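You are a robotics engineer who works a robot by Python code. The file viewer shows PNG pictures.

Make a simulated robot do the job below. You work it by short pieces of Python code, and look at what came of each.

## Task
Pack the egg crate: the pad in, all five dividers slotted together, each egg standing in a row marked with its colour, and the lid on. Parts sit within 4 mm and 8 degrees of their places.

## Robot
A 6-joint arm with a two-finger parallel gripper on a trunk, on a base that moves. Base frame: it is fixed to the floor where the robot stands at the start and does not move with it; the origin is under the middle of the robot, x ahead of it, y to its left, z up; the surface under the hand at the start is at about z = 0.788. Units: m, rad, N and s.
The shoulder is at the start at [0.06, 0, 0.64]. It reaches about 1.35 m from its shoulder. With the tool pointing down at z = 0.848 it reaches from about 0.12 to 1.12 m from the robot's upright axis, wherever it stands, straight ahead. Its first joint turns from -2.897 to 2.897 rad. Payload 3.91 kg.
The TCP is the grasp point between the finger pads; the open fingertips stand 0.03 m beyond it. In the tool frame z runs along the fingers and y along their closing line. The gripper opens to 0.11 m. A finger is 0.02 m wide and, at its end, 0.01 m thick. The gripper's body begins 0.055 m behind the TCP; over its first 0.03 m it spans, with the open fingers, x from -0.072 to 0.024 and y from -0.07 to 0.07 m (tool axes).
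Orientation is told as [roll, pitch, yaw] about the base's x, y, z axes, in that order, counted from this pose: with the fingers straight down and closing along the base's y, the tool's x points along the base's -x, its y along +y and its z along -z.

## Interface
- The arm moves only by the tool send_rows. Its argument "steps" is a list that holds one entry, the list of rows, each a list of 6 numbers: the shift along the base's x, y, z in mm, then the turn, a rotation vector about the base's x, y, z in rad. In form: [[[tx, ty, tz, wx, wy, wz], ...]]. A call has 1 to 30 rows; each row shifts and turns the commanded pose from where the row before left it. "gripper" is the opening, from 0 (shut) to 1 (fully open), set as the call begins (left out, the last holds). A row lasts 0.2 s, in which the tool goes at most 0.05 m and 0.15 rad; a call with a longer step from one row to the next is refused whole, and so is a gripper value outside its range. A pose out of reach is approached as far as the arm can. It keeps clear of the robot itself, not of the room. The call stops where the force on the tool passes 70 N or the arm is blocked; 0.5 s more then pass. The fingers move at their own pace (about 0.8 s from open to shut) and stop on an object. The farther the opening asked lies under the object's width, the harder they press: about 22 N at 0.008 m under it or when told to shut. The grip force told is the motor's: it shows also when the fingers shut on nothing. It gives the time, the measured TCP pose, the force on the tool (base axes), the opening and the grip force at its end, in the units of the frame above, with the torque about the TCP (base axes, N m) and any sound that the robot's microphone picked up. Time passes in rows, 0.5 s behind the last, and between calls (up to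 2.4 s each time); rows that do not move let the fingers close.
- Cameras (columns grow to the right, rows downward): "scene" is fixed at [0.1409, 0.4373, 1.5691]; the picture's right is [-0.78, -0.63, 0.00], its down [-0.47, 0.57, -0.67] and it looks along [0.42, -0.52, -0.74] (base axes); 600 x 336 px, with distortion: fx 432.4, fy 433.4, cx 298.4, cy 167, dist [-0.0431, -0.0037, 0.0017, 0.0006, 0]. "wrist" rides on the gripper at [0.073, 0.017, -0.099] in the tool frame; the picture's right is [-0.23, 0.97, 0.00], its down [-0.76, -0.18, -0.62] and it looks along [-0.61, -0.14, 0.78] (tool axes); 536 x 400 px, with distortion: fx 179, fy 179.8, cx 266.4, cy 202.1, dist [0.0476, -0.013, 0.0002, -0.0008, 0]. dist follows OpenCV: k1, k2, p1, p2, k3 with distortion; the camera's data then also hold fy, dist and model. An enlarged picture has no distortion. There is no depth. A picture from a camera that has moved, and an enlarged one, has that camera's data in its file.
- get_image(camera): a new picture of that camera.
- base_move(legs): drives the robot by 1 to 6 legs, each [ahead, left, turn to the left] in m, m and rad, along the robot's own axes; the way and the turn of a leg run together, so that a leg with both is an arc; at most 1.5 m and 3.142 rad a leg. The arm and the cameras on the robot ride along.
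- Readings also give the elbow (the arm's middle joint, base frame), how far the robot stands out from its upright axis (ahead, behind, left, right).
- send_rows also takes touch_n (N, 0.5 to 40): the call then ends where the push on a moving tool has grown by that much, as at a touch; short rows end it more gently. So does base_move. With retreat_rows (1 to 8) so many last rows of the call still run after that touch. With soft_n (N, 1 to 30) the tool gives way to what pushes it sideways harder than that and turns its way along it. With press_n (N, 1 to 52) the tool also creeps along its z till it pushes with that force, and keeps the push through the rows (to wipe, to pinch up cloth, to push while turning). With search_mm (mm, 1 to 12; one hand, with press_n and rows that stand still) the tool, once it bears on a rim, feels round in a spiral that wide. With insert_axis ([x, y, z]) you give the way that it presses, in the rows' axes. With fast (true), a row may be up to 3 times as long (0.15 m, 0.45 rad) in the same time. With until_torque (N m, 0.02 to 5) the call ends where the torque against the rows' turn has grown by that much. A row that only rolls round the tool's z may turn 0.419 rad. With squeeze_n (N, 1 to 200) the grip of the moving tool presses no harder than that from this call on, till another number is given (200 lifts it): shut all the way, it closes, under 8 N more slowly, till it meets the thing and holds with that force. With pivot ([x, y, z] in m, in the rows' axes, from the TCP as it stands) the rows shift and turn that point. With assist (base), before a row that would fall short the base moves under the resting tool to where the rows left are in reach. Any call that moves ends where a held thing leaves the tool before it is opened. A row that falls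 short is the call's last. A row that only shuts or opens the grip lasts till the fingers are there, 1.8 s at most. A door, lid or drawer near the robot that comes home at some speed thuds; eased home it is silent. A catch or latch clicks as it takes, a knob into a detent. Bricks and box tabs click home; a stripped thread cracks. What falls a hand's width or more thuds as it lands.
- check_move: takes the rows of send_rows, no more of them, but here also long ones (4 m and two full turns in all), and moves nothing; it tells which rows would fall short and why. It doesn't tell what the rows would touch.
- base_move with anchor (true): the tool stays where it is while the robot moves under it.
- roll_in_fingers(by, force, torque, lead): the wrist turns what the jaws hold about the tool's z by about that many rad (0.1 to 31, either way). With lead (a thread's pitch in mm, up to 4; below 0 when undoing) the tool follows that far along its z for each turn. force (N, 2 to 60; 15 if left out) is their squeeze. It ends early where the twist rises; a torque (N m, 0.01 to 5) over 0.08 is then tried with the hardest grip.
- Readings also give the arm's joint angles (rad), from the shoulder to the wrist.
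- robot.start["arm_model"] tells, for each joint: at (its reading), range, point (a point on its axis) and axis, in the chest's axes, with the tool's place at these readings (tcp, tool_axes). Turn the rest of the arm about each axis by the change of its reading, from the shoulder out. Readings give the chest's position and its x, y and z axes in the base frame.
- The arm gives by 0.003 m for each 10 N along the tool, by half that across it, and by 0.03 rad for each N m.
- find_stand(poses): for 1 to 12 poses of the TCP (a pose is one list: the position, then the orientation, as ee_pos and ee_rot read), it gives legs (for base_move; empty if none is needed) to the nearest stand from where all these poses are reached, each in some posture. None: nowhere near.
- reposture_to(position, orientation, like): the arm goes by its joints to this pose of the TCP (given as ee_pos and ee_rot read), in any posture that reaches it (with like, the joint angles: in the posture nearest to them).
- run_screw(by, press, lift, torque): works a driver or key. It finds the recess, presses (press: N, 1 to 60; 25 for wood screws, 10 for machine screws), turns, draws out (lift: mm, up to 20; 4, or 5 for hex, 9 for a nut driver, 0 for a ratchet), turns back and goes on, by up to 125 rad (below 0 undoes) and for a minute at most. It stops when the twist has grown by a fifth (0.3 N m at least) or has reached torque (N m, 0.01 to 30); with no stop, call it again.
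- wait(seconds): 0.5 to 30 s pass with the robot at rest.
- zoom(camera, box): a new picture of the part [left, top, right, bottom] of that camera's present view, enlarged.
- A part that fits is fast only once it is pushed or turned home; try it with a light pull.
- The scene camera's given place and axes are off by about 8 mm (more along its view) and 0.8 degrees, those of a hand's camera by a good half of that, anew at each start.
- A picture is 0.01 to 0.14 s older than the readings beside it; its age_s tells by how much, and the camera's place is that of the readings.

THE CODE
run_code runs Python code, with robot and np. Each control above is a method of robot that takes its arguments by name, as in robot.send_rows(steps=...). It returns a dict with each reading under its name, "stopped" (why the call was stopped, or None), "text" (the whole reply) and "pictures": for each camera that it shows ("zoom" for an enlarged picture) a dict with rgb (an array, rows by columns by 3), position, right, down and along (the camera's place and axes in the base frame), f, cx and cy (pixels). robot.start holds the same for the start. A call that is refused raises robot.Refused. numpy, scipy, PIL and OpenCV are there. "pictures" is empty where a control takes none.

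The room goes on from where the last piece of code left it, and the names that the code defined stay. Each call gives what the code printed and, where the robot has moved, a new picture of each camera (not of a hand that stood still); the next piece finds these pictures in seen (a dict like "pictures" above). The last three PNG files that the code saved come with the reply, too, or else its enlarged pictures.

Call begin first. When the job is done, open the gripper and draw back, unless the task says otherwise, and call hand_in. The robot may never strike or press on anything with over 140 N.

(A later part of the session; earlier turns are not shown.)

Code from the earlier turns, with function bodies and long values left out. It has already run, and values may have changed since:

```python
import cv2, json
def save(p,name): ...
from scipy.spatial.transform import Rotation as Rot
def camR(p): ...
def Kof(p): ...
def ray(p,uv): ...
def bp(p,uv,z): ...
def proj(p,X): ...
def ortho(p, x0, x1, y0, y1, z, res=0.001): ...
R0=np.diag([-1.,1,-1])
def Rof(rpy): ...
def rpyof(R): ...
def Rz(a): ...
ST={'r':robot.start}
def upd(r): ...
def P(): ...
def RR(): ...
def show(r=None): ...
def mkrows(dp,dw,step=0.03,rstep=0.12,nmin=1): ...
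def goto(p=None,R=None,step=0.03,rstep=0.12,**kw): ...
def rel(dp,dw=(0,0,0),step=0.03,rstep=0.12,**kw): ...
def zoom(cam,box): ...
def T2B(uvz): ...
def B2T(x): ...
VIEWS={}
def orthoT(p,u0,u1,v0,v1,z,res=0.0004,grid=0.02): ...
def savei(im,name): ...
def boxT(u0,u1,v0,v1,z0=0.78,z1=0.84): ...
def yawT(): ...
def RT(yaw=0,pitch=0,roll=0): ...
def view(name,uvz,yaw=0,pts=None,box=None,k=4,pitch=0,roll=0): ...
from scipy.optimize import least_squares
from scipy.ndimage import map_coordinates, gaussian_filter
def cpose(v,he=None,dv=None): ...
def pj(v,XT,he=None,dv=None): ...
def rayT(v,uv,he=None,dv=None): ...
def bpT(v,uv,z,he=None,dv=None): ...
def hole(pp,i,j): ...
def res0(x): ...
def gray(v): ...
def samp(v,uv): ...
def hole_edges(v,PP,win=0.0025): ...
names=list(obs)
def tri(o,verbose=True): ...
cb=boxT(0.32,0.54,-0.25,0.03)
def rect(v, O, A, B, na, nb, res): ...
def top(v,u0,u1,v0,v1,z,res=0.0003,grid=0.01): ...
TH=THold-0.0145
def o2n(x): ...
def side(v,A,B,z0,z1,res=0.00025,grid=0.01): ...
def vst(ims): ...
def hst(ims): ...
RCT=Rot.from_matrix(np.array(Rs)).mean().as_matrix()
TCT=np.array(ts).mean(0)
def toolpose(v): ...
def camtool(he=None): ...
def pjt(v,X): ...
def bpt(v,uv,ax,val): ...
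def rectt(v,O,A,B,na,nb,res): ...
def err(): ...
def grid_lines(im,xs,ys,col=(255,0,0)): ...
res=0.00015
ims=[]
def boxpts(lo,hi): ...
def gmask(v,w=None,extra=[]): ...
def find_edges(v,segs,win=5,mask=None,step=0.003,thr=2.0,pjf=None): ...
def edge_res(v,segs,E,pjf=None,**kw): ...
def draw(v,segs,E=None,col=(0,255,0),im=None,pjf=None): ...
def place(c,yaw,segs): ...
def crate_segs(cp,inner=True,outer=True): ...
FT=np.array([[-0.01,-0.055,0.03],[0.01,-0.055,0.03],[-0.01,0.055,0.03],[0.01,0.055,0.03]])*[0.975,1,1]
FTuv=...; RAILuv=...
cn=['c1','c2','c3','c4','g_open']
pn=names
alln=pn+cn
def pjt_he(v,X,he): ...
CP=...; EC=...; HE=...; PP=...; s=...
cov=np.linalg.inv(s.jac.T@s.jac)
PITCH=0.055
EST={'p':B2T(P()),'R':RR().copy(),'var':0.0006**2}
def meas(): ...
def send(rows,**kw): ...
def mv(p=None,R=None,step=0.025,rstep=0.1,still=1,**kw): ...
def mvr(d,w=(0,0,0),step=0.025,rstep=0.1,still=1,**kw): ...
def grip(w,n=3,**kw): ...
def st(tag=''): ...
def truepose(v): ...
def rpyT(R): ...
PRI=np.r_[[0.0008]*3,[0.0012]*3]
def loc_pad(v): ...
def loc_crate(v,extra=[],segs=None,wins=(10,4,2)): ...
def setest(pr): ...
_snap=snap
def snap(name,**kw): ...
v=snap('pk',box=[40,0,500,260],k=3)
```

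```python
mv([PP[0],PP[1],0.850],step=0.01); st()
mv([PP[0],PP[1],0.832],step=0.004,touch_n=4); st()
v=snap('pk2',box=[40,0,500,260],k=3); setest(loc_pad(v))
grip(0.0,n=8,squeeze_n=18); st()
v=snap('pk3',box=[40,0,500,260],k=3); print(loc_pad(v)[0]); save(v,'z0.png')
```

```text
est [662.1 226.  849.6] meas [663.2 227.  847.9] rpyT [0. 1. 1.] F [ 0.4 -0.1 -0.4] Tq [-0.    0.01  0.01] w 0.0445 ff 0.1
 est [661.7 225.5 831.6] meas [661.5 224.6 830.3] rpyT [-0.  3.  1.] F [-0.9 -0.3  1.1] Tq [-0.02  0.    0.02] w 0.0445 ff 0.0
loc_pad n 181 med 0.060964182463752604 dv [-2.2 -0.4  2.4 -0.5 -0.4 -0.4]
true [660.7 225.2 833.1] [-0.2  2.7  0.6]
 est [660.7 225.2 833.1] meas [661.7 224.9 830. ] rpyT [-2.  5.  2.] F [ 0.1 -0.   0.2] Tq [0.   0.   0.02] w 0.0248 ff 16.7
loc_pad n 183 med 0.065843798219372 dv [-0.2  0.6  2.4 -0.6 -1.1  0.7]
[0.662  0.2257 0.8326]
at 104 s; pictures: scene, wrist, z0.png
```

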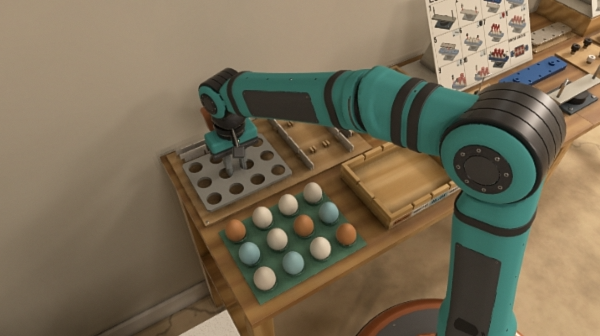

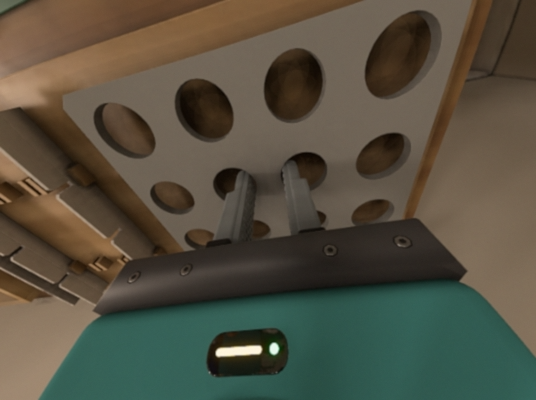

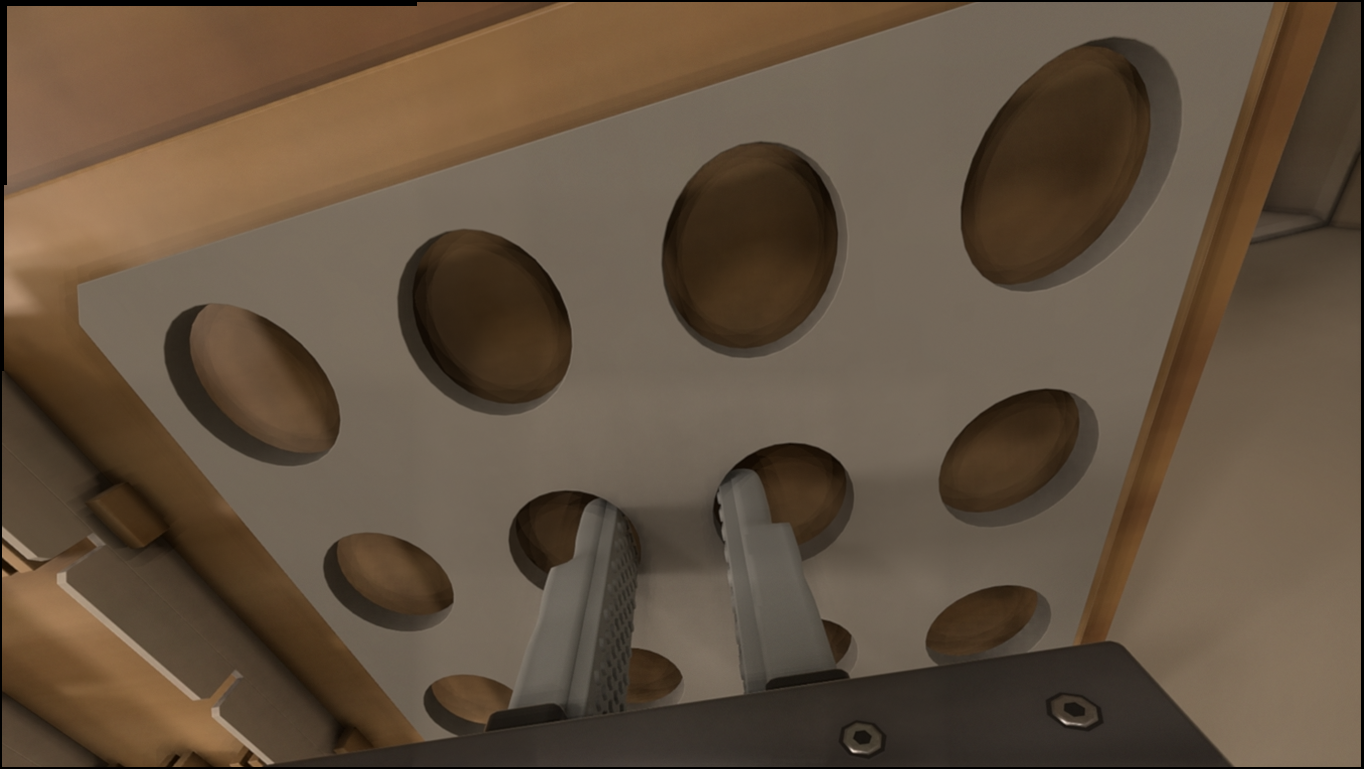

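```python
def bundle(pn,cn,iters=2,sig=0.0006):
    global PP,HE,CP
    alln=pn+cn
    for it in range(iters):
        EP={}
        for n in pn:
            e=hole_edges(VIEWS[n],PP,0.0015); m=gmask(VIEWS[n]); EP[n]=e[m[e[:,3].astype(int),e[:,2].astype(int)]==0]
        EC={n:find_edges(VIEWS[n],crate_segs(CP),win=2.5,mask=gmask(VIEWS[n])) for n in cn}
        for n in pn:
            e=EP[n]; X=bpT(VIEWS[n],e[:,2:],PP[2]); HC=np.array([[hole(PP,i,j) for j in range(4)] for i in range(3)])
            r=np.linalg.norm(X-HC[e[:,0].astype(int),e[:,1].astype(int)],axis=1)-PP[6]; EP[n]=e[np.abs(r)<0.0003]
        for n in cn: EC[n]=EC[n][np.abs(edge_res(VIEWS[n],crate_segs(CP),EC[n]))<1.2]
        def res2(x):
            pp=x[:7]; he=x[7:14]; cp=x[14:21]; out=[]; cs=crate_segs(cp)
            HC=np.array([[hole(pp,i,j) for j in range(4)] for i in range(3)])
            for k,n in enumerate(alln):
                dv=x[25+6*k:31+6*k]
                if n in pn:
                    e=EP[n]; X=bpT(VIEWS[n],e[:,2:],pp[2],he,dv)
                    out.append((np.linalg.norm(X-HC[e[:,0].astype(int),e[:,1].astype(int)],axis=1)-pp[6])/0.0003)
                else: out.append(edge_res(VIEWS[n],cs,EC[n],he=he,dv=dv)/1.5)
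                out.append(dv/np.r_[[sig]*3,[0.001]*3])
            out.append(he[6:]/0.001)
            out.append((pjt_he(VIEWS['g_open'],FT,he)-FTuv).ravel()/2.0)
            ry,z1,z2,rx=x[21:25]
            out.append((pjt_he(VIEWS['g_open'],[[rx,-ry,z1],[rx,-ry,z2],[rx,ry,z1],[rx,ry,z2]],he)-RAILuv).ravel()/3.0)
            out.append([(rx-0.023)/0.002,(pp[4]-pp[5])/1e-5])
            return np.concatenate(out)
        x0=np.r_[PP,HE,CP,0.054,-0.055,-0.073,0.022,np.concatenate([VIEWS[n].get('dv',np.zeros(6)) for n in alln])]
        s=least_squares(res2,x0,method='lm')
        PP=s.x[:7]; HE=s.x[7:14]; CP=s.x[14:21]
        for k,n in enumerate(alln): VIEWS[n]['dv']=s.x[25+6*k:31+6*k]
    print('PP',PP*1000,'\nHE',HE*1000,'\nCP',CP*1000,s.x[21:25]*1000,s.cost)
    print((pjt(VIEWS['g_open'],FT)-FTuv).ravel())
    for n in alln: print(n,(VIEWS[n]['dv']*1000).round(1))
    cov=np.linalg.inv(s.jac.T@s.jac); print(np.sqrt(np.diag(cov))[:21]*1000)
bundle(pn+['pk','pk2','pk3'],cn)
```

```text
PP [662.4866 226.0787 808.0966   0.2838  55.6982  55.7001  17.626 ] 
HE [-1.0948 -0.0648 -0.8558 -2.8749 -4.1853 -4.2488  0.1044] 
CP [ 435.0289 -109.837   826.0993   -0.3233   83.5573  111.5693    8.9137] [ 56.4089 -54.2839 -73.1072  21.1788] 163.83808352734786
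[ 1.143   0.0166  1.2915  0.2501 -3.1795  2.4846 -3.491   1.5967]
p1 [ 0.6 -0.7 -1.1 -0.6 -0.4  0.8]
p2 [ 0.2 -0.5 -0.4 -0.5 -0.4 -1.2]
p3 [ 0.2 -0.4 -0.4 -0.1 -1.5 -0.3]
p4 [ 0.8 -0.3  0.7 -0.  -0.6 -0.9]
p5 [ 0.2  0.2 -0.8 -0.  -0.9  1.1]
p6 [-0.3  0.1 -0.4  0.7  0.2  0.5]
p7 [-0.3  0.8  0.1  1.9  0.4 -0.6]
pk [-0.6  0.7  1.2 -0.2  0.2  0.7]
pk2 [-1.4 -0.5  0.5 -0.2 -0.  -0.6]
pk3 [ 0.6  0.5  0.5 -0.4 -0.8  0.6]
c1 [ 1.   0.1  0.3 -0.4 -0.7 -0.1]
c2 [-0.8 -0.1 -0.5 -0.1  0.8 -0. ]
c3 [-0.  -0.1  0.1 -0.2  0.1  0.3]
c4 [-0.1  0.2  0.1 -0.2 -0.2 -0.2]
g_open [-0.  -0.   0.  -0.2  0.1  0.4]
[0.2516 0.2272 0.5429 1.556  0.1248 0.1248 0.0398 0.2299 0.2714 0.5078 0.3817 1.0725 1.1929 0.5637 0.3493 0.3129 0.859  1.6329 0.3007 0.397  0.0395]
at 104 s; pictures: none, as the robot has not moved
```

```python
PITCH=PP[4]
setest(truepose(VIEWS['pk3']))
mvr([0,0,0.012],step=0.003); st()
mvr([-0.01,0,0.058],step=0.01,still=4); st()
def pad_in_tool(v,x0=None):
    # pad pose in the tool frame (x flipped axes: use default-down frame)
    ct,Rt=camtool()
    vv=dict(v); vv['dv']=np.zeros(6)
    # pretend the tool stands where it was at the grasp
    for k in ('position','right','down','along'): vv[k]=VIEWS['pk3'][k]
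    vv['dv']=VIEWS['pk3']['dv'].copy(); m=gmask(v)
    HC=np.array([[hole(PP,i,j) for j in range(4)] for i in range(3)])
    for win in (0.004,0.0012):
        e=hole_edges(vv,PP,win); e=e[m[e[:,3].astype(int),e[:,2].astype(int)]==0]
        f=lambda dv: (np.linalg.norm(bpT(vv,e[:,2:],PP[2],None,dv)-HC[e[:,0].astype(int),e[:,1].astype(int)],axis=1)-PP[6])/0.0003
        s=least_squares(f,vv['dv'],x_scale=0.001,loss='soft_l1'); vv['dv']=s.x
    p,R=truepose(vv)
    print('n',len(e),'med',np.median(np.abs(s.fun))*0.3,'tool rel. pad',((p-PP[:3])*1000).round(1),((rpyT(R)-[0,0,PP[3]])*1000).round(1))
    return p-PP[:3],rpyT(R)-[0,0,PP[3]]
v=snap('ph',box=[40,0,500,260],k=3); pad_in_tool(VIEWS['pk3']); pad_in_tool(v); save(v,'z0.png')
```

```text
true [662.8 225.8 830.8] [-1.4  4.2  0.1]
 est [662.6 225.9 842.8] meas [661.7 226.7 843.3] rpyT [-2.  5.  2.] F [-0.1  1.1 -0.3] Tq [0.01 0.   0.03] w 0.0248 ff 17.0
 est [652.  226.2 900.8] meas [651.2 226.5 900.8] rpyT [-2.  5.  2.] F [-0.2  0.2 -0.4] Tq [ 0.01  0.01 -0.02] w 0.0248 ff 17.1
n 184 med 0.054753973935728346 tool rel. pad [ 0.2 -0.2 22.7] [-1.7  3.2 -0.1]
n 168 med 0.08235906882765252 tool rel. pad [ 0.3 -0.2 22.7] [-1.8  4.1 -0.5]
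at 107 s; pictures: scene, wrist, z0.png
```

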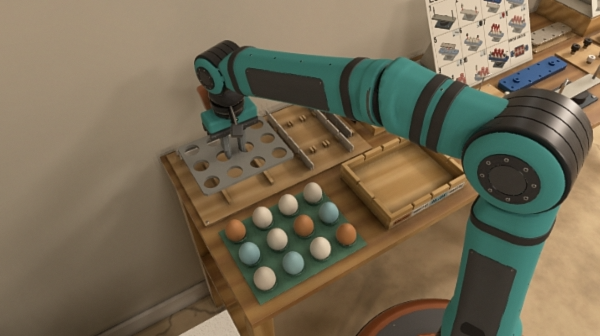

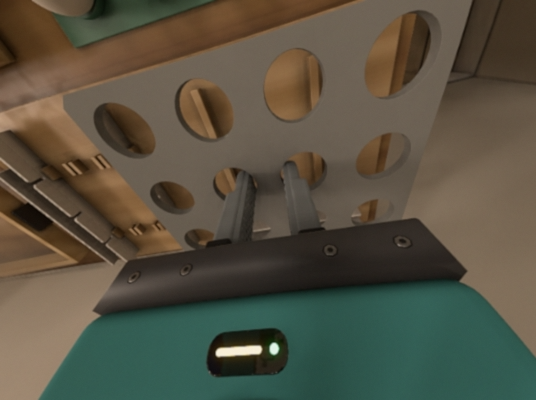

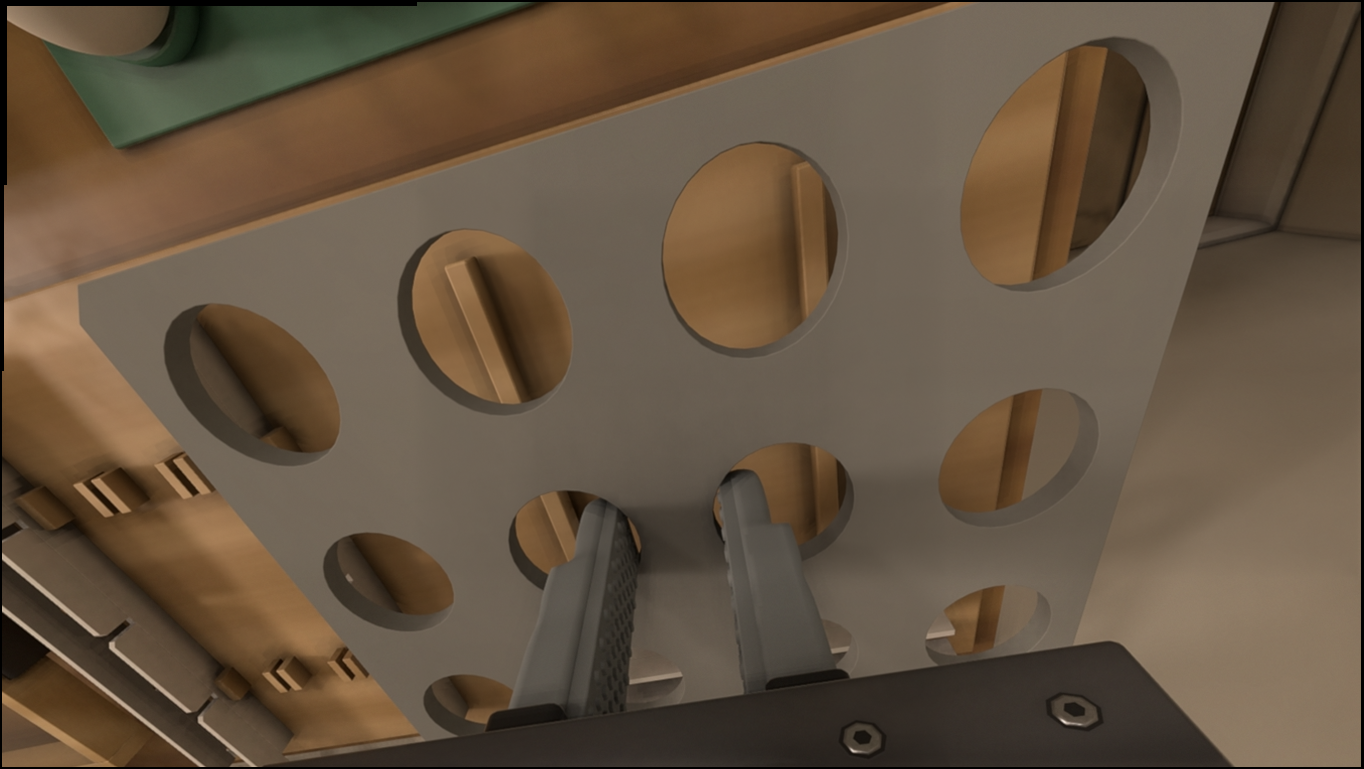

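```python
mvr([0,0,0.015],step=0.01)
Rp=Rz(TH)@Rof([-0.0018,0.004,CP[3]-0.0005])
mv([CP[0]+0.0003,CP[1]-0.0002,0.915],Rp,step=0.02); st()
mv([CP[0]+0.0003,CP[1]-0.0002,0.862],Rp,step=0.01,still=3); st()
v=snap('ph2',box=[20,0,520,260],k=3); pad_in_tool(v)
padbox_t=[((-0.083,-0.111,0.022),(0.083,0.111,0.031))]
setest(loc_crate(v,extra=padbox_t,wins=(6,3,2)))
savei(draw(v,crate_segs(CP),v['E']),'z0.png')
sv=snap('s1',pts=boxT(0.33,0.54,-0.24,0.02,0.79,0.84),k=4,cam='scene'); save(sv,'z1.png')
```

```text
est [ 436.7 -109.8  913.7] meas [ 436.7 -109.8  913.7] rpyT [ 3.  5. -6.] F [ 0.9 -0.  -0.5] Tq [ 0.   -0.01 -0.01] w 0.0248 ff 16.3
 est [ 435.3 -111.2  864. ] meas [ 435.3 -111.9  865.2] rpyT [0. 1. 3.] F [-0.  -0.1 -1.1] Tq [-0.   -0.02  0.02] w 0.0247 ff 16.5
n 178 med 0.04775499338158761 tool rel. pad [ 0.2 -0.2 22.7] [-1.7  3.7 -0.2]
loc_crate n 36 med px 0.08 dv [ 0.3 -0.1 -0.  -0.  -0.1  0.1]
true [ 435.2 -110.   865. ] [-1.6  1.4  1. ]
at 115 s; pictures: scene, wrist, z0.png, z1.png
```

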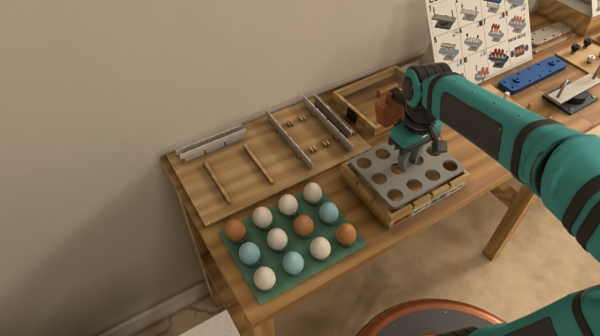

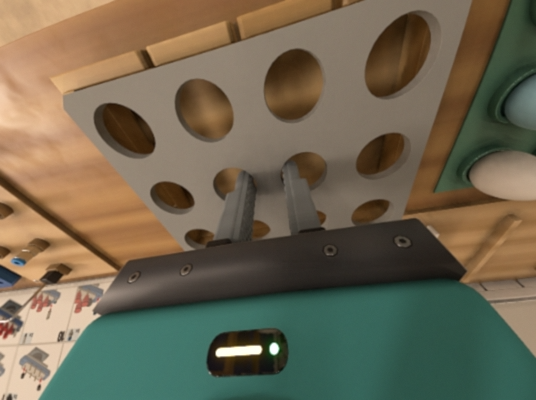

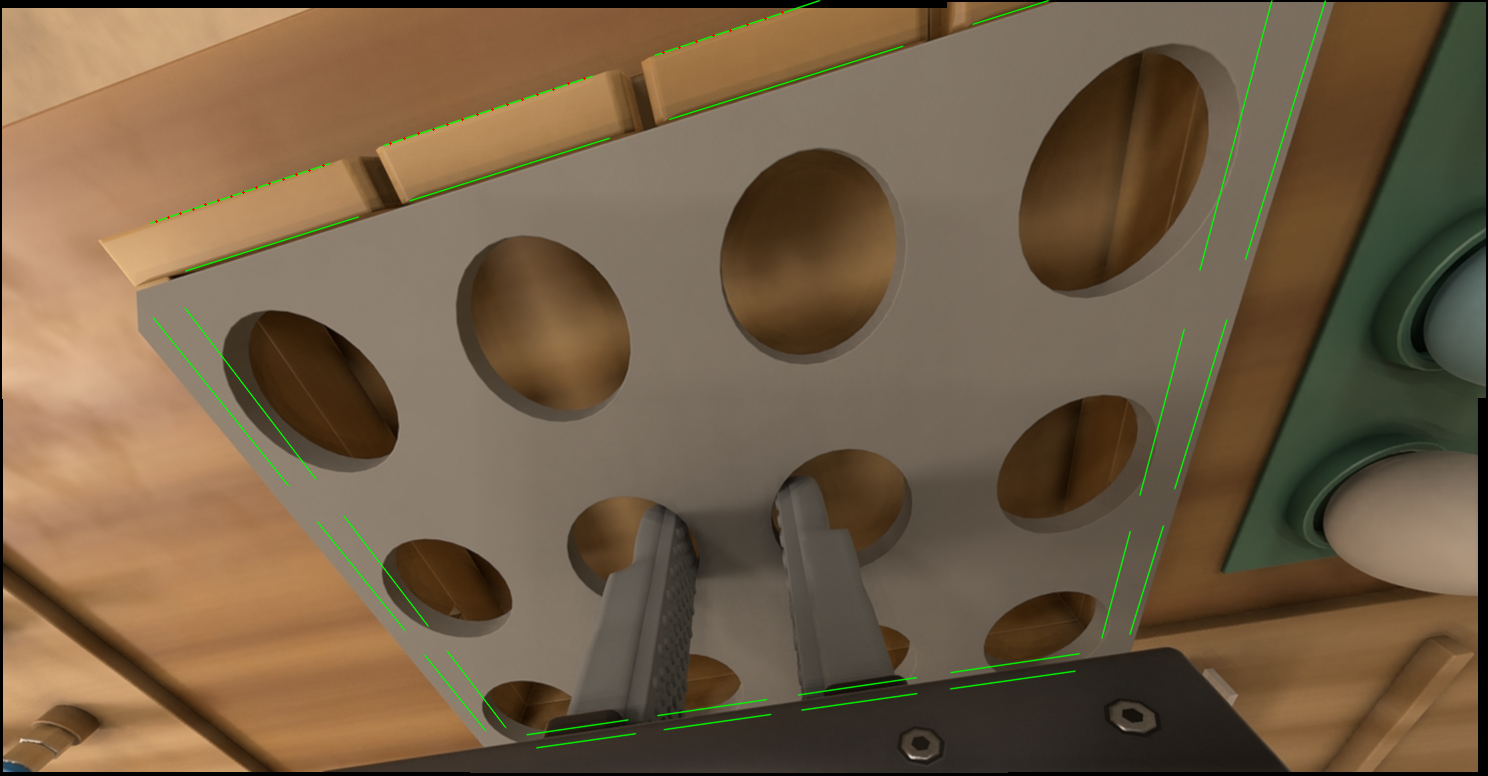

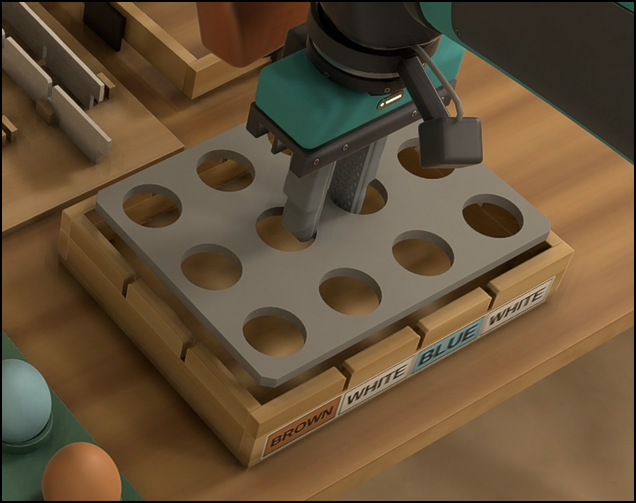

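```python
mv([CP[0]+0.0003,CP[1]-0.0002,0.845],step=0.002,touch_n=2.5); st()
v=snap('ph3',box=[20,0,520,260],k=3); pad_in_tool(v)
setest(loc_crate(v,wins=(6,3,2)))
savei(draw(v,crate_segs(CP),v['E']),'z0.png')
```

```text
est [ 434.9 -110.2  844.9] meas [ 432.8 -111.1  844.5] rpyT [0. 1. 3.] F [ 0.3 -0.1 -0.1] Tq [ 0.01  0.03 -0.01] w 0.0247 ff 16.0
n 184 med 0.03408597833755474 tool rel. pad [ 0.2 -0.2 22.7] [-1.7  3.3  0.1]
loc_crate n 192 med px 0.24 dv [ 0.4  0.9 -0.  -1.6 -0.6 -0.8]
true [ 433.7 -109.9  844.9] [-4.  -0.8  0.9]
at 117 s; pictures: scene, wrist, z0.png
```

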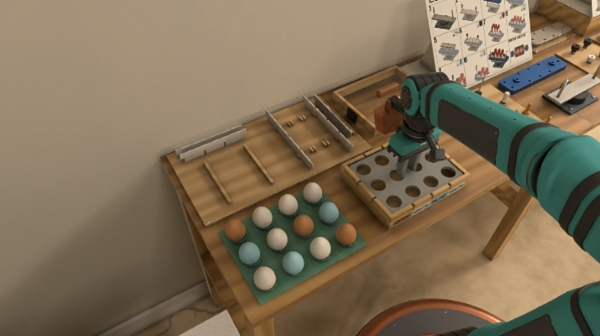

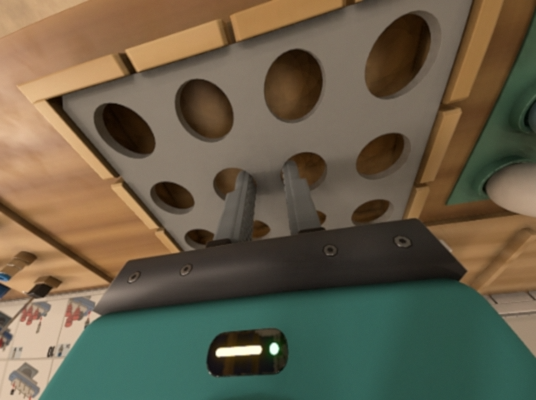

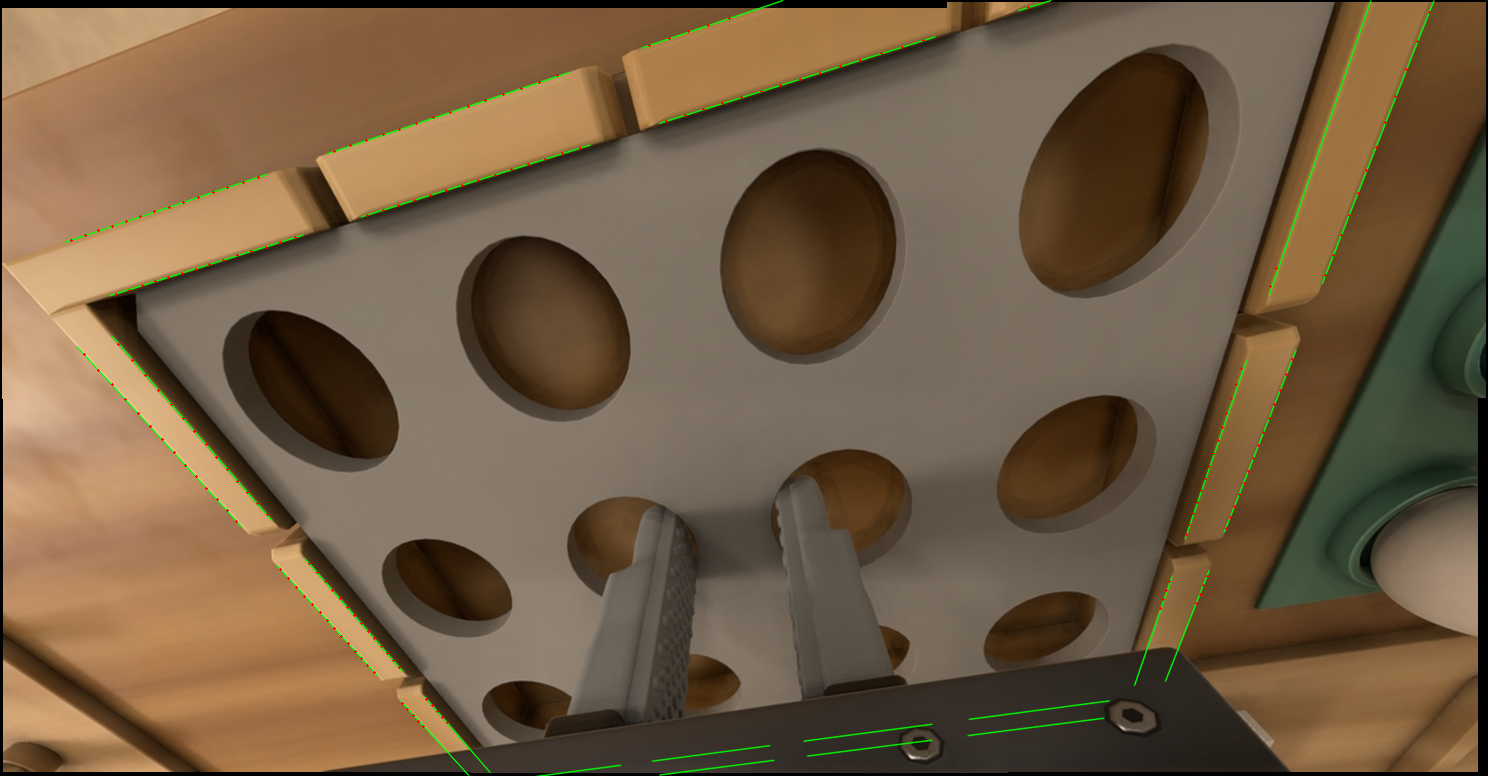

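```python
mv([CP[0]+0.0004,CP[1]-0.0002,0.826],step=0.002,touch_n=2.5); st()
v=snap('ph4',box=[20,0,520,260],k=3); setest(loc_crate(v,wins=(6,3,2)))
mv([CP[0]+0.0003,CP[1]-0.0002,0.8165],step=0.001,touch_n=2.5); st()
v=snap('ph5',box=[20,0,520,260],k=3); pad_in_tool(v); setest(loc_crate(v,wins=(6,3,2)))
savei(draw(v,crate_segs(CP),v['E']),'z0.png')
```

```text
est [ 435.6 -110.   826.1] meas [ 436.8 -109.9  826.8] rpyT [0. 1. 3.] F [0.8 0.5 0. ] Tq [0.03 0.01 0.02] w 0.0247 ff 17.1
loc_crate n 125 med px 0.18 dv [ 0.5  2.4  0.7 -8.9 -0.   0.3]
true [ 436.2 -110.2  826.4] [-7.5 -2.2  1.3]
   >> stopped in row 10 the force on the tool changed by as much as was asked; the commanded pose now lies on the row's line, as far along as the tool got
STOP stopped in row 10: the force on the tool changed by as much as was asked; the commanded pose now lies on the row's line, as far along as the tool got
 est [ 436.1 -110.1  817.8] meas [ 436.1 -110.1  817.8] rpyT [0. 1. 3.] F [0.  0.2 0. ] Tq [-0.01  0.02 -0.03] w 0.0245 ff 16.2
n 143 med 0.05004560769054922 tool rel. pad [ 0.1 -0.3 22.8] [-1.7  0.4 -0.4]
loc_crate n 105 med px 0.14 dv [ 1.   1.9  0.2 -7.   0.1  0.2]
true [ 435.3 -110.2  818.4] [-8.2 -0.3  2.1]
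at 122 s; pictures: scene, wrist, z0.png
```

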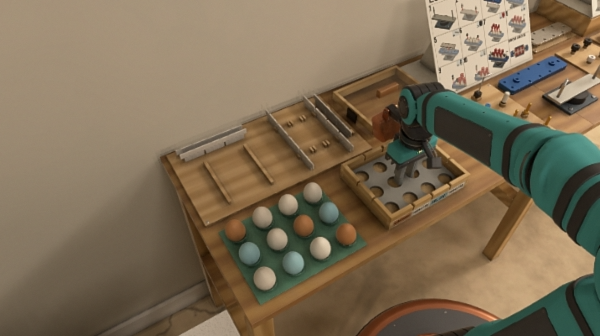

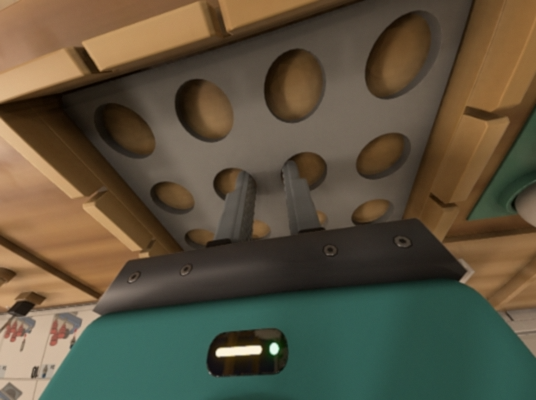

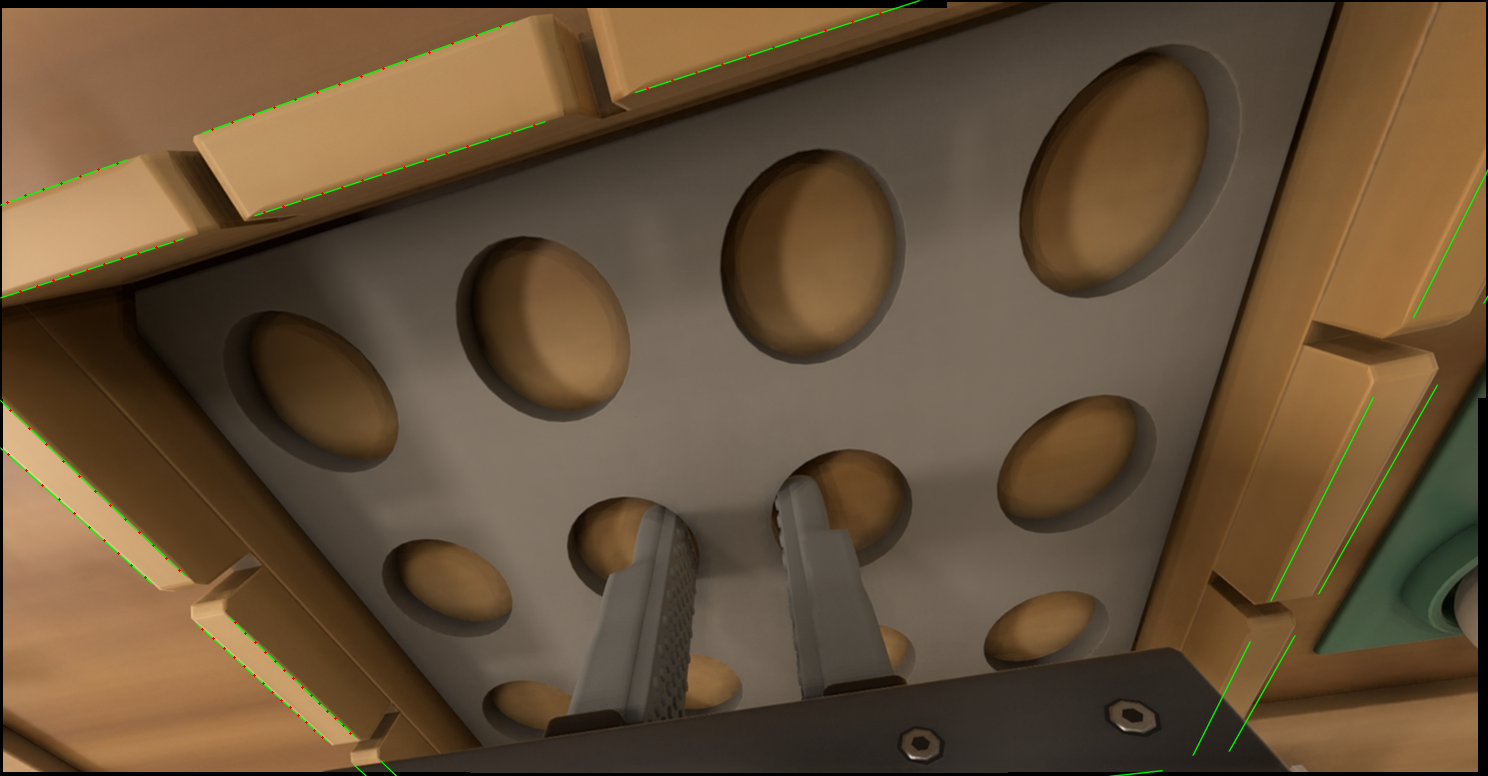

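```python
grip(0.038,n=4); st()
mvr([0,0,0.02],step=0.005); mv([0.42,-0.11,0.93],RT(0),step=0.02,still=3); st()
v=snap('k1',pts=cb,k=4); setest(loc_crate(v))
def pad_fit(v,c0):
    pp=PP.copy(); pp[:4]=c0; m=gmask(v)
    for win in (0.003,0.0012):
        e=hole_edges(v,pp,win); e=e[m[e[:,3].astype(int),e[:,2].astype(int)]==0]
        def f(x):
            q=np.r_[x,PP[4:]]; HC=np.array([[hole(q,i,j) for j in range(4)] for i in range(3)])
            return (np.linalg.norm(bpT(v,e[:,2:],q[2])-HC[e[:,0].astype(int),e[:,1].astype(int)],axis=1)-PP[6])/0.0003
        s=least_squares(f,pp[:4],x_scale=0.001,loss='soft_l1'); pp[:4]=s.x
    print('pad n',len(e),'rel crate',((pp[:4]-CP[:4])*1000).round(1)); return pp
PPC=pad_fit(v,[CP[0],CP[1],0.796,0])
savei(draw(v,crate_segs(CP),v['E']),'z0.png')
```

```text
est [ 435.3 -110.2  818.4] meas [ 433.9 -111.5  818.5] rpyT [-0.  3.  3.] F [ 0.1 -0.1 -0.2] Tq [0.03 0.02 0.  ] w 0.0374 ff 0.1
 est [ 418.7 -110.8  929.9] meas [ 418.1 -111.2  929.9] rpyT [-1.  1. -4.] F [-0.5  0.1  0.5] Tq [ 0.04 -0.01  0.  ] w 0.0374 ff 0.1
loc_crate n 326 med px 0.22 dv [-0.1  0.7  0.2  0.1 -0.2 -1.3]
true [ 418.8 -110.9  929.8] [-2.2  0.  -5.4]
pad n 208 rel crate [  0.2  -0.4 -29.8   1.5]
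at 126 s; pictures: scene, wrist, z0.png
```

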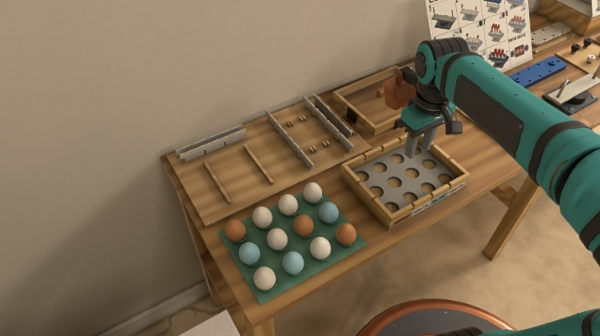

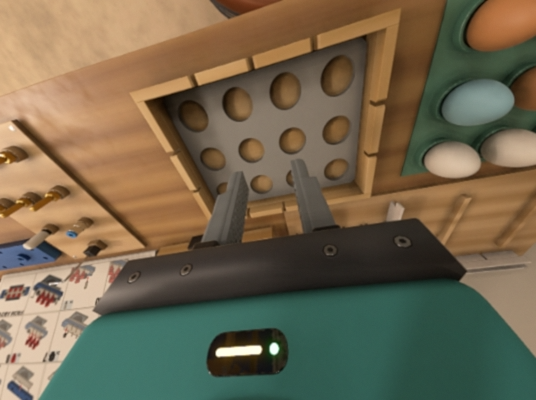

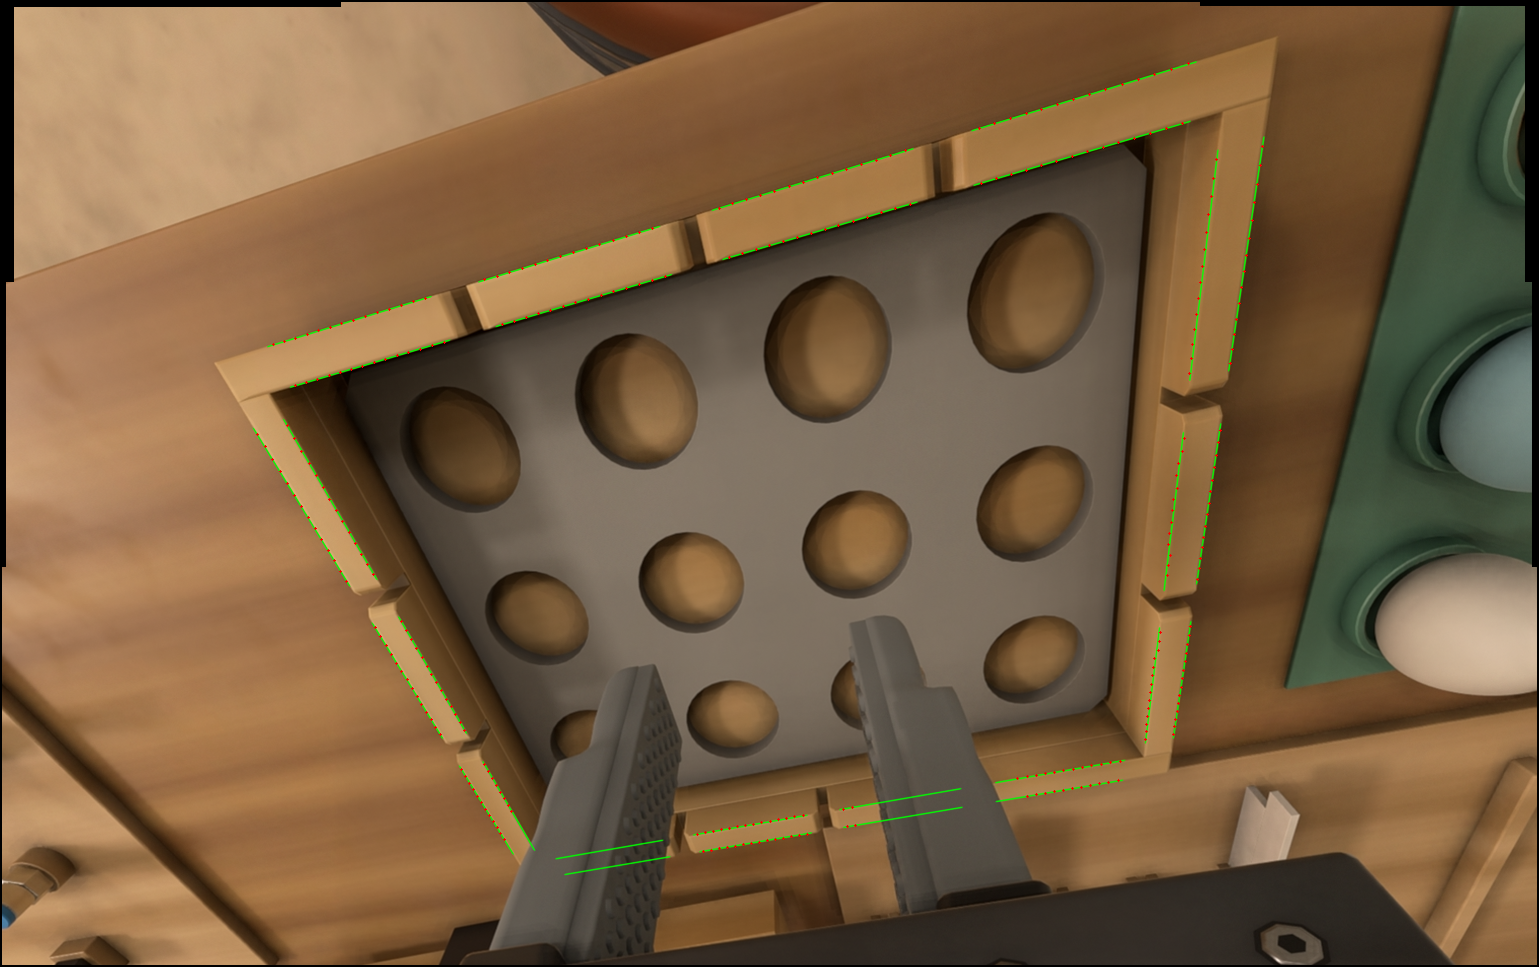

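```python
def div_segs(c,yaw,kind,t=0.0015):
    S=[]
    if kind=='L':
        xs=[(-0.118,-PITCH-0.005),(-PITCH+0.005,-0.005),(0.005,PITCH-0.005),(PITCH+0.005,0.118)]
    else: xs=[(-0.09,-0.03),(-0.03,0.03),(0.03,0.09)]
    for a,b in xs:
        for s in (-1,1): S.append([[a,s*t,0],[b,s*t,0]])
    return place(c,yaw,S)
def strip(v,c,yaw,L=0.125,Wd=0.008,res=0.0002,marks=(),pjf=None):
    A=np.array([np.cos(yaw),np.sin(yaw),0]); B=np.array([np.sin(yaw),-np.cos(yaw),0])
    im=(pjf or rect)(v,np.array(c)-A*L-B*Wd,A,B,int(2*L/res),int(2*Wd/res),res)
    for m in marks:
        x=int(round((m+L)/res)); cv2.line(im,(x,0),(x,18),(0,255,0),1); cv2.line(im,(x,im.shape[0]-18),(x,im.shape[0]),(0,255,0),1)
    for s in (-1,1):
        y=int(round((Wd+s*0.0015)/res))
        for x in range(0,im.shape[1],60): cv2.line(im,(x,y),(x+8,y),(255,0,0),1)
    return im
def fit_div(v,c,yaw,kind,wins=(5,2),extra=[]):
    x=np.r_[c[0],c[1],yaw]; m=gmask(v,extra=extra); n=np.array([-np.sin(yaw),np.cos(yaw),0]); c=np.array(c,float)
    x=np.array([0.,yaw,0.0015])
    for win in wins:
        E=find_edges(v,div_segs(c+n*x[0],x[1],kind,x[2]),win=win,mask=m)
        s=least_squares(lambda x: np.r_[edge_res(v,div_segs(c+n*x[0],x[1],kind,x[2]),E),(x[2]-0.0015)/0.00005],x,x_scale=0.001,loss='cauchy',f_scale=0.7); x=s.x
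    print('div n',len(E),'med',np.median(np.abs(s.fun)).round(2),'c',((c+n*x[0])*1000).round(1),'yaw',(x[1]*1000).round(1),'t',(x[2]*2000).round(2))
    v['Ed']=E
    return c+n*x[0],x[1]
mv([0.60,0.065,0.93],RT(0),gripper=0.018/0.11)
mv([0.687,0.0652,0.870],RT(0),step=0.015,still=3); st()
v=snap('L1h',box=[150,0,380,250],k=5); print(truepose(v)[0],rpyT(truepose(v)[1]))
Lm=[-0.1192,-PITCH-0.0036,-PITCH+0.0036,-0.0036,0.0036,PITCH-0.0036,PITCH+0.0036,0.1192]
savei(strip(v,[0.6872,0.0652,0.817],0,marks=Lm),'z0.png'); save(v,'z1.png')
```

```text
est [688.6  65.6 870.7] meas [689.1  65.7 870.9] rpyT [-1.  0.  4.] F [ 0.6 -0.4  0.1] Tq [-0.01 -0.   -0.01] w 0.0182 ff 0.2
[0.6886 0.0652 0.8693] [-0.0001  0.0011  0.0034]
at 131 s; pictures: scene, wrist, z0.png, z1.png
```

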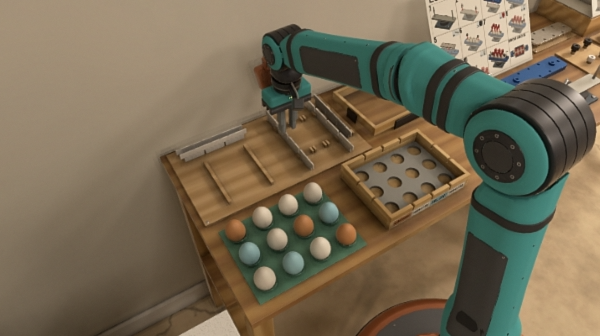

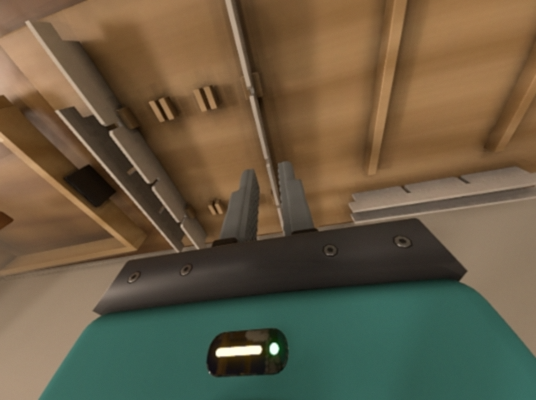

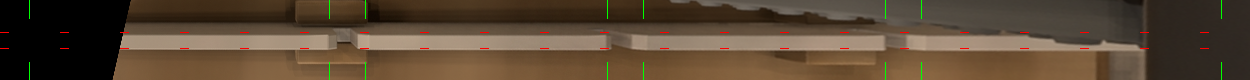

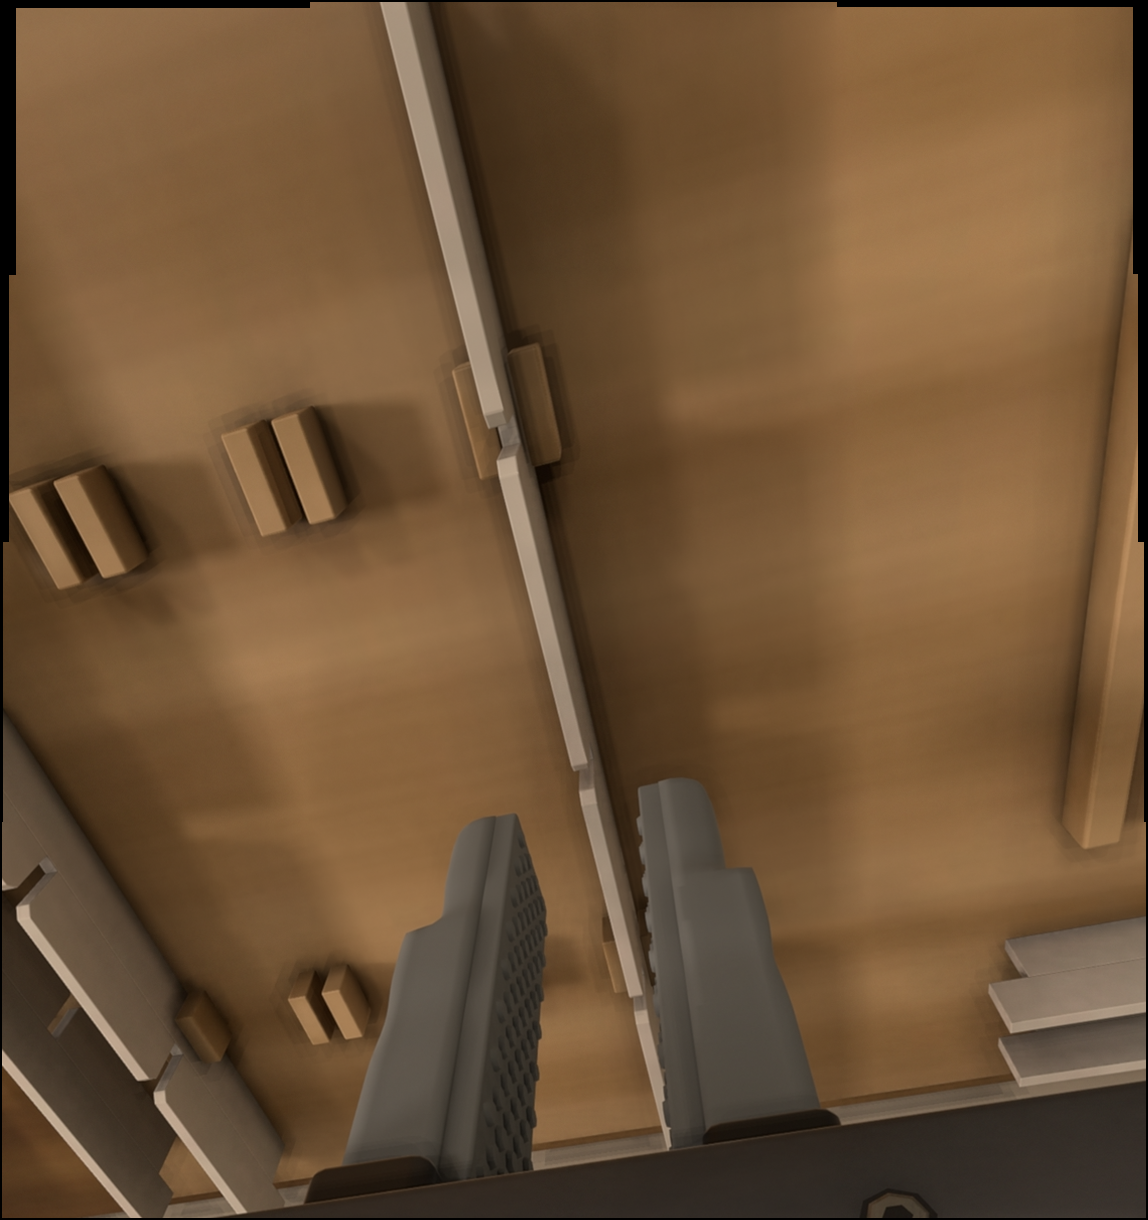

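```python
c,y=fit_div(v,[0.6872,0.0652,0.817],0,'L')
setest(truepose(v))
mv([0.6872,c[1],0.850],RT(np.degrees(y)),step=0.01); 
mv([0.6872,c[1],0.828],step=0.004,touch_n=3); st()
v=snap('L1g',box=[170,0,340,250],k=5); p,R=truepose(v); print(p,rpyT(R))
c,y=fit_div(v,[0.6872,0.0652,0.817],0,'L',wins=(8,3,2))
savei(cv2.resize(strip(v,c,y,marks=Lm,L=0.08),None,fx=1.5,fy=1.5),'z0.png')
```

```text
div n 75 med 0.03 c [687.2  64.7 817. ] yaw -1.3 t 2.93
true [688.6  65.2 869.3] [-0.1  1.1  3.4]
 est [686.9  64.8 828. ] meas [685.9  65.1 828.1] rpyT [ 0.  2. -3.] F [0.4 0.3 0.4] Tq [ 0.01  0.03 -0.02] w 0.0182 ff 0.1
[0.685  0.0658 0.8286] [ 0.001   0.003  -0.0054]
div n 68 med 0.05 c [687.2  65.4 817. ] yaw -1.2 t 2.91
at 134 s; pictures: scene, wrist, z0.png
```

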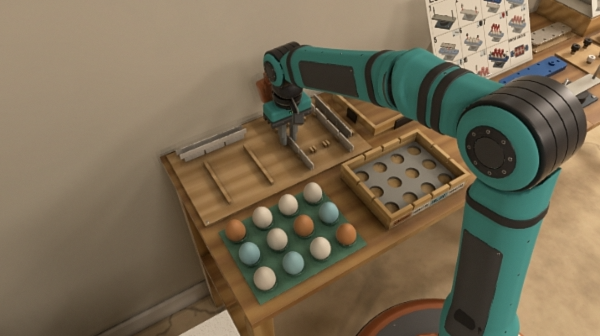

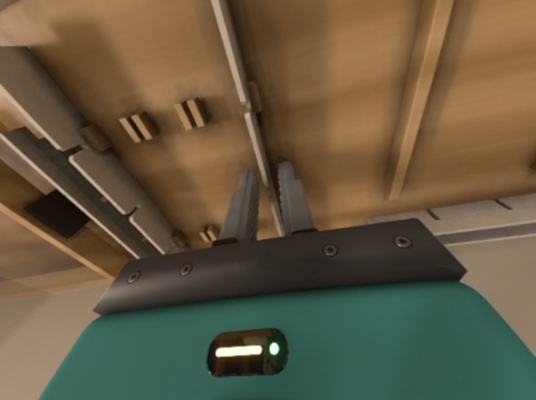

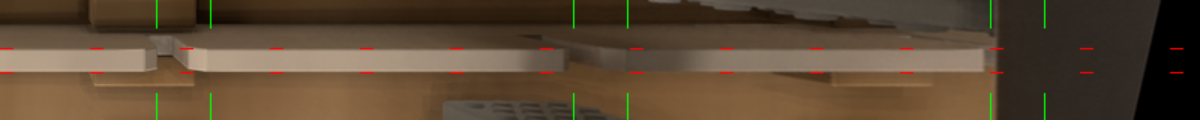

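```python
grip(0.0,n=7,squeeze_n=22); st()
mvr([0,0,0.016],step=0.003); st()
mvr([0,0,0.05],step=0.01,still=3); st()
def tool_as_T(v):
    # copy of a view in which the tool stands at the origin of the table frame with yaw 0
    vv=dict(v); R=RT(0); Rc=R@RCT
    vv['position']=R@TCT; vv['right'],vv['down'],vv['along']=Rc.T; vv['dv']=np.zeros(6); return vv
def inhand(name,kind,ztop,c0=0.0):
    v=snap(name,box=[170,0,340,250],k=5); vv=tool_as_T(v)
    c,y=fit_div(vv,[c0,0,ztop],0,kind,wins=(8,3,2))
    return vv,c,y
vv,c,y=inhand('L1i','L',-0.0116)
savei(cv2.resize(strip(vv,c,y,marks=Lm,L=0.08),None,fx=1.5,fy=1.5),'z0.png')
sv=snap('s2',pts=boxT(0.56,0.81,0.03,0.1,0.85,0.9),k=5,cam='scene'); save(sv,'z1.png')
```

```text
est [686.9  64.8 828. ] meas [686.   65.1 827.9] rpyT [ 0.  5. -4.] F [-0.4 -0.9  0.2] Tq [-0.08 -0.06  0.02] w 0.0025 ff 21.6
 est [687.1  64.7 844.2] meas [687.8  64.5 844.7] rpyT [-0.  5. -5.] F [ 0.4 -0.4 -0.8] Tq [-0.    0.01 -0.06] w 0.0025 ff 22.0
 est [687.3  64.5 894.3] meas [687.4  64.3 894.5] rpyT [-0.  3. -5.] F [-0.1 -0.1  0.2] Tq [-0.01  0.01  0.  ] w 0.0025 ff 21.7
div n 41 med 0.04 c [  0.    0.2 -11.6] yaw -0.2 t 2.85
at 139 s; pictures: scene, wrist, z0.png, z1.png
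```

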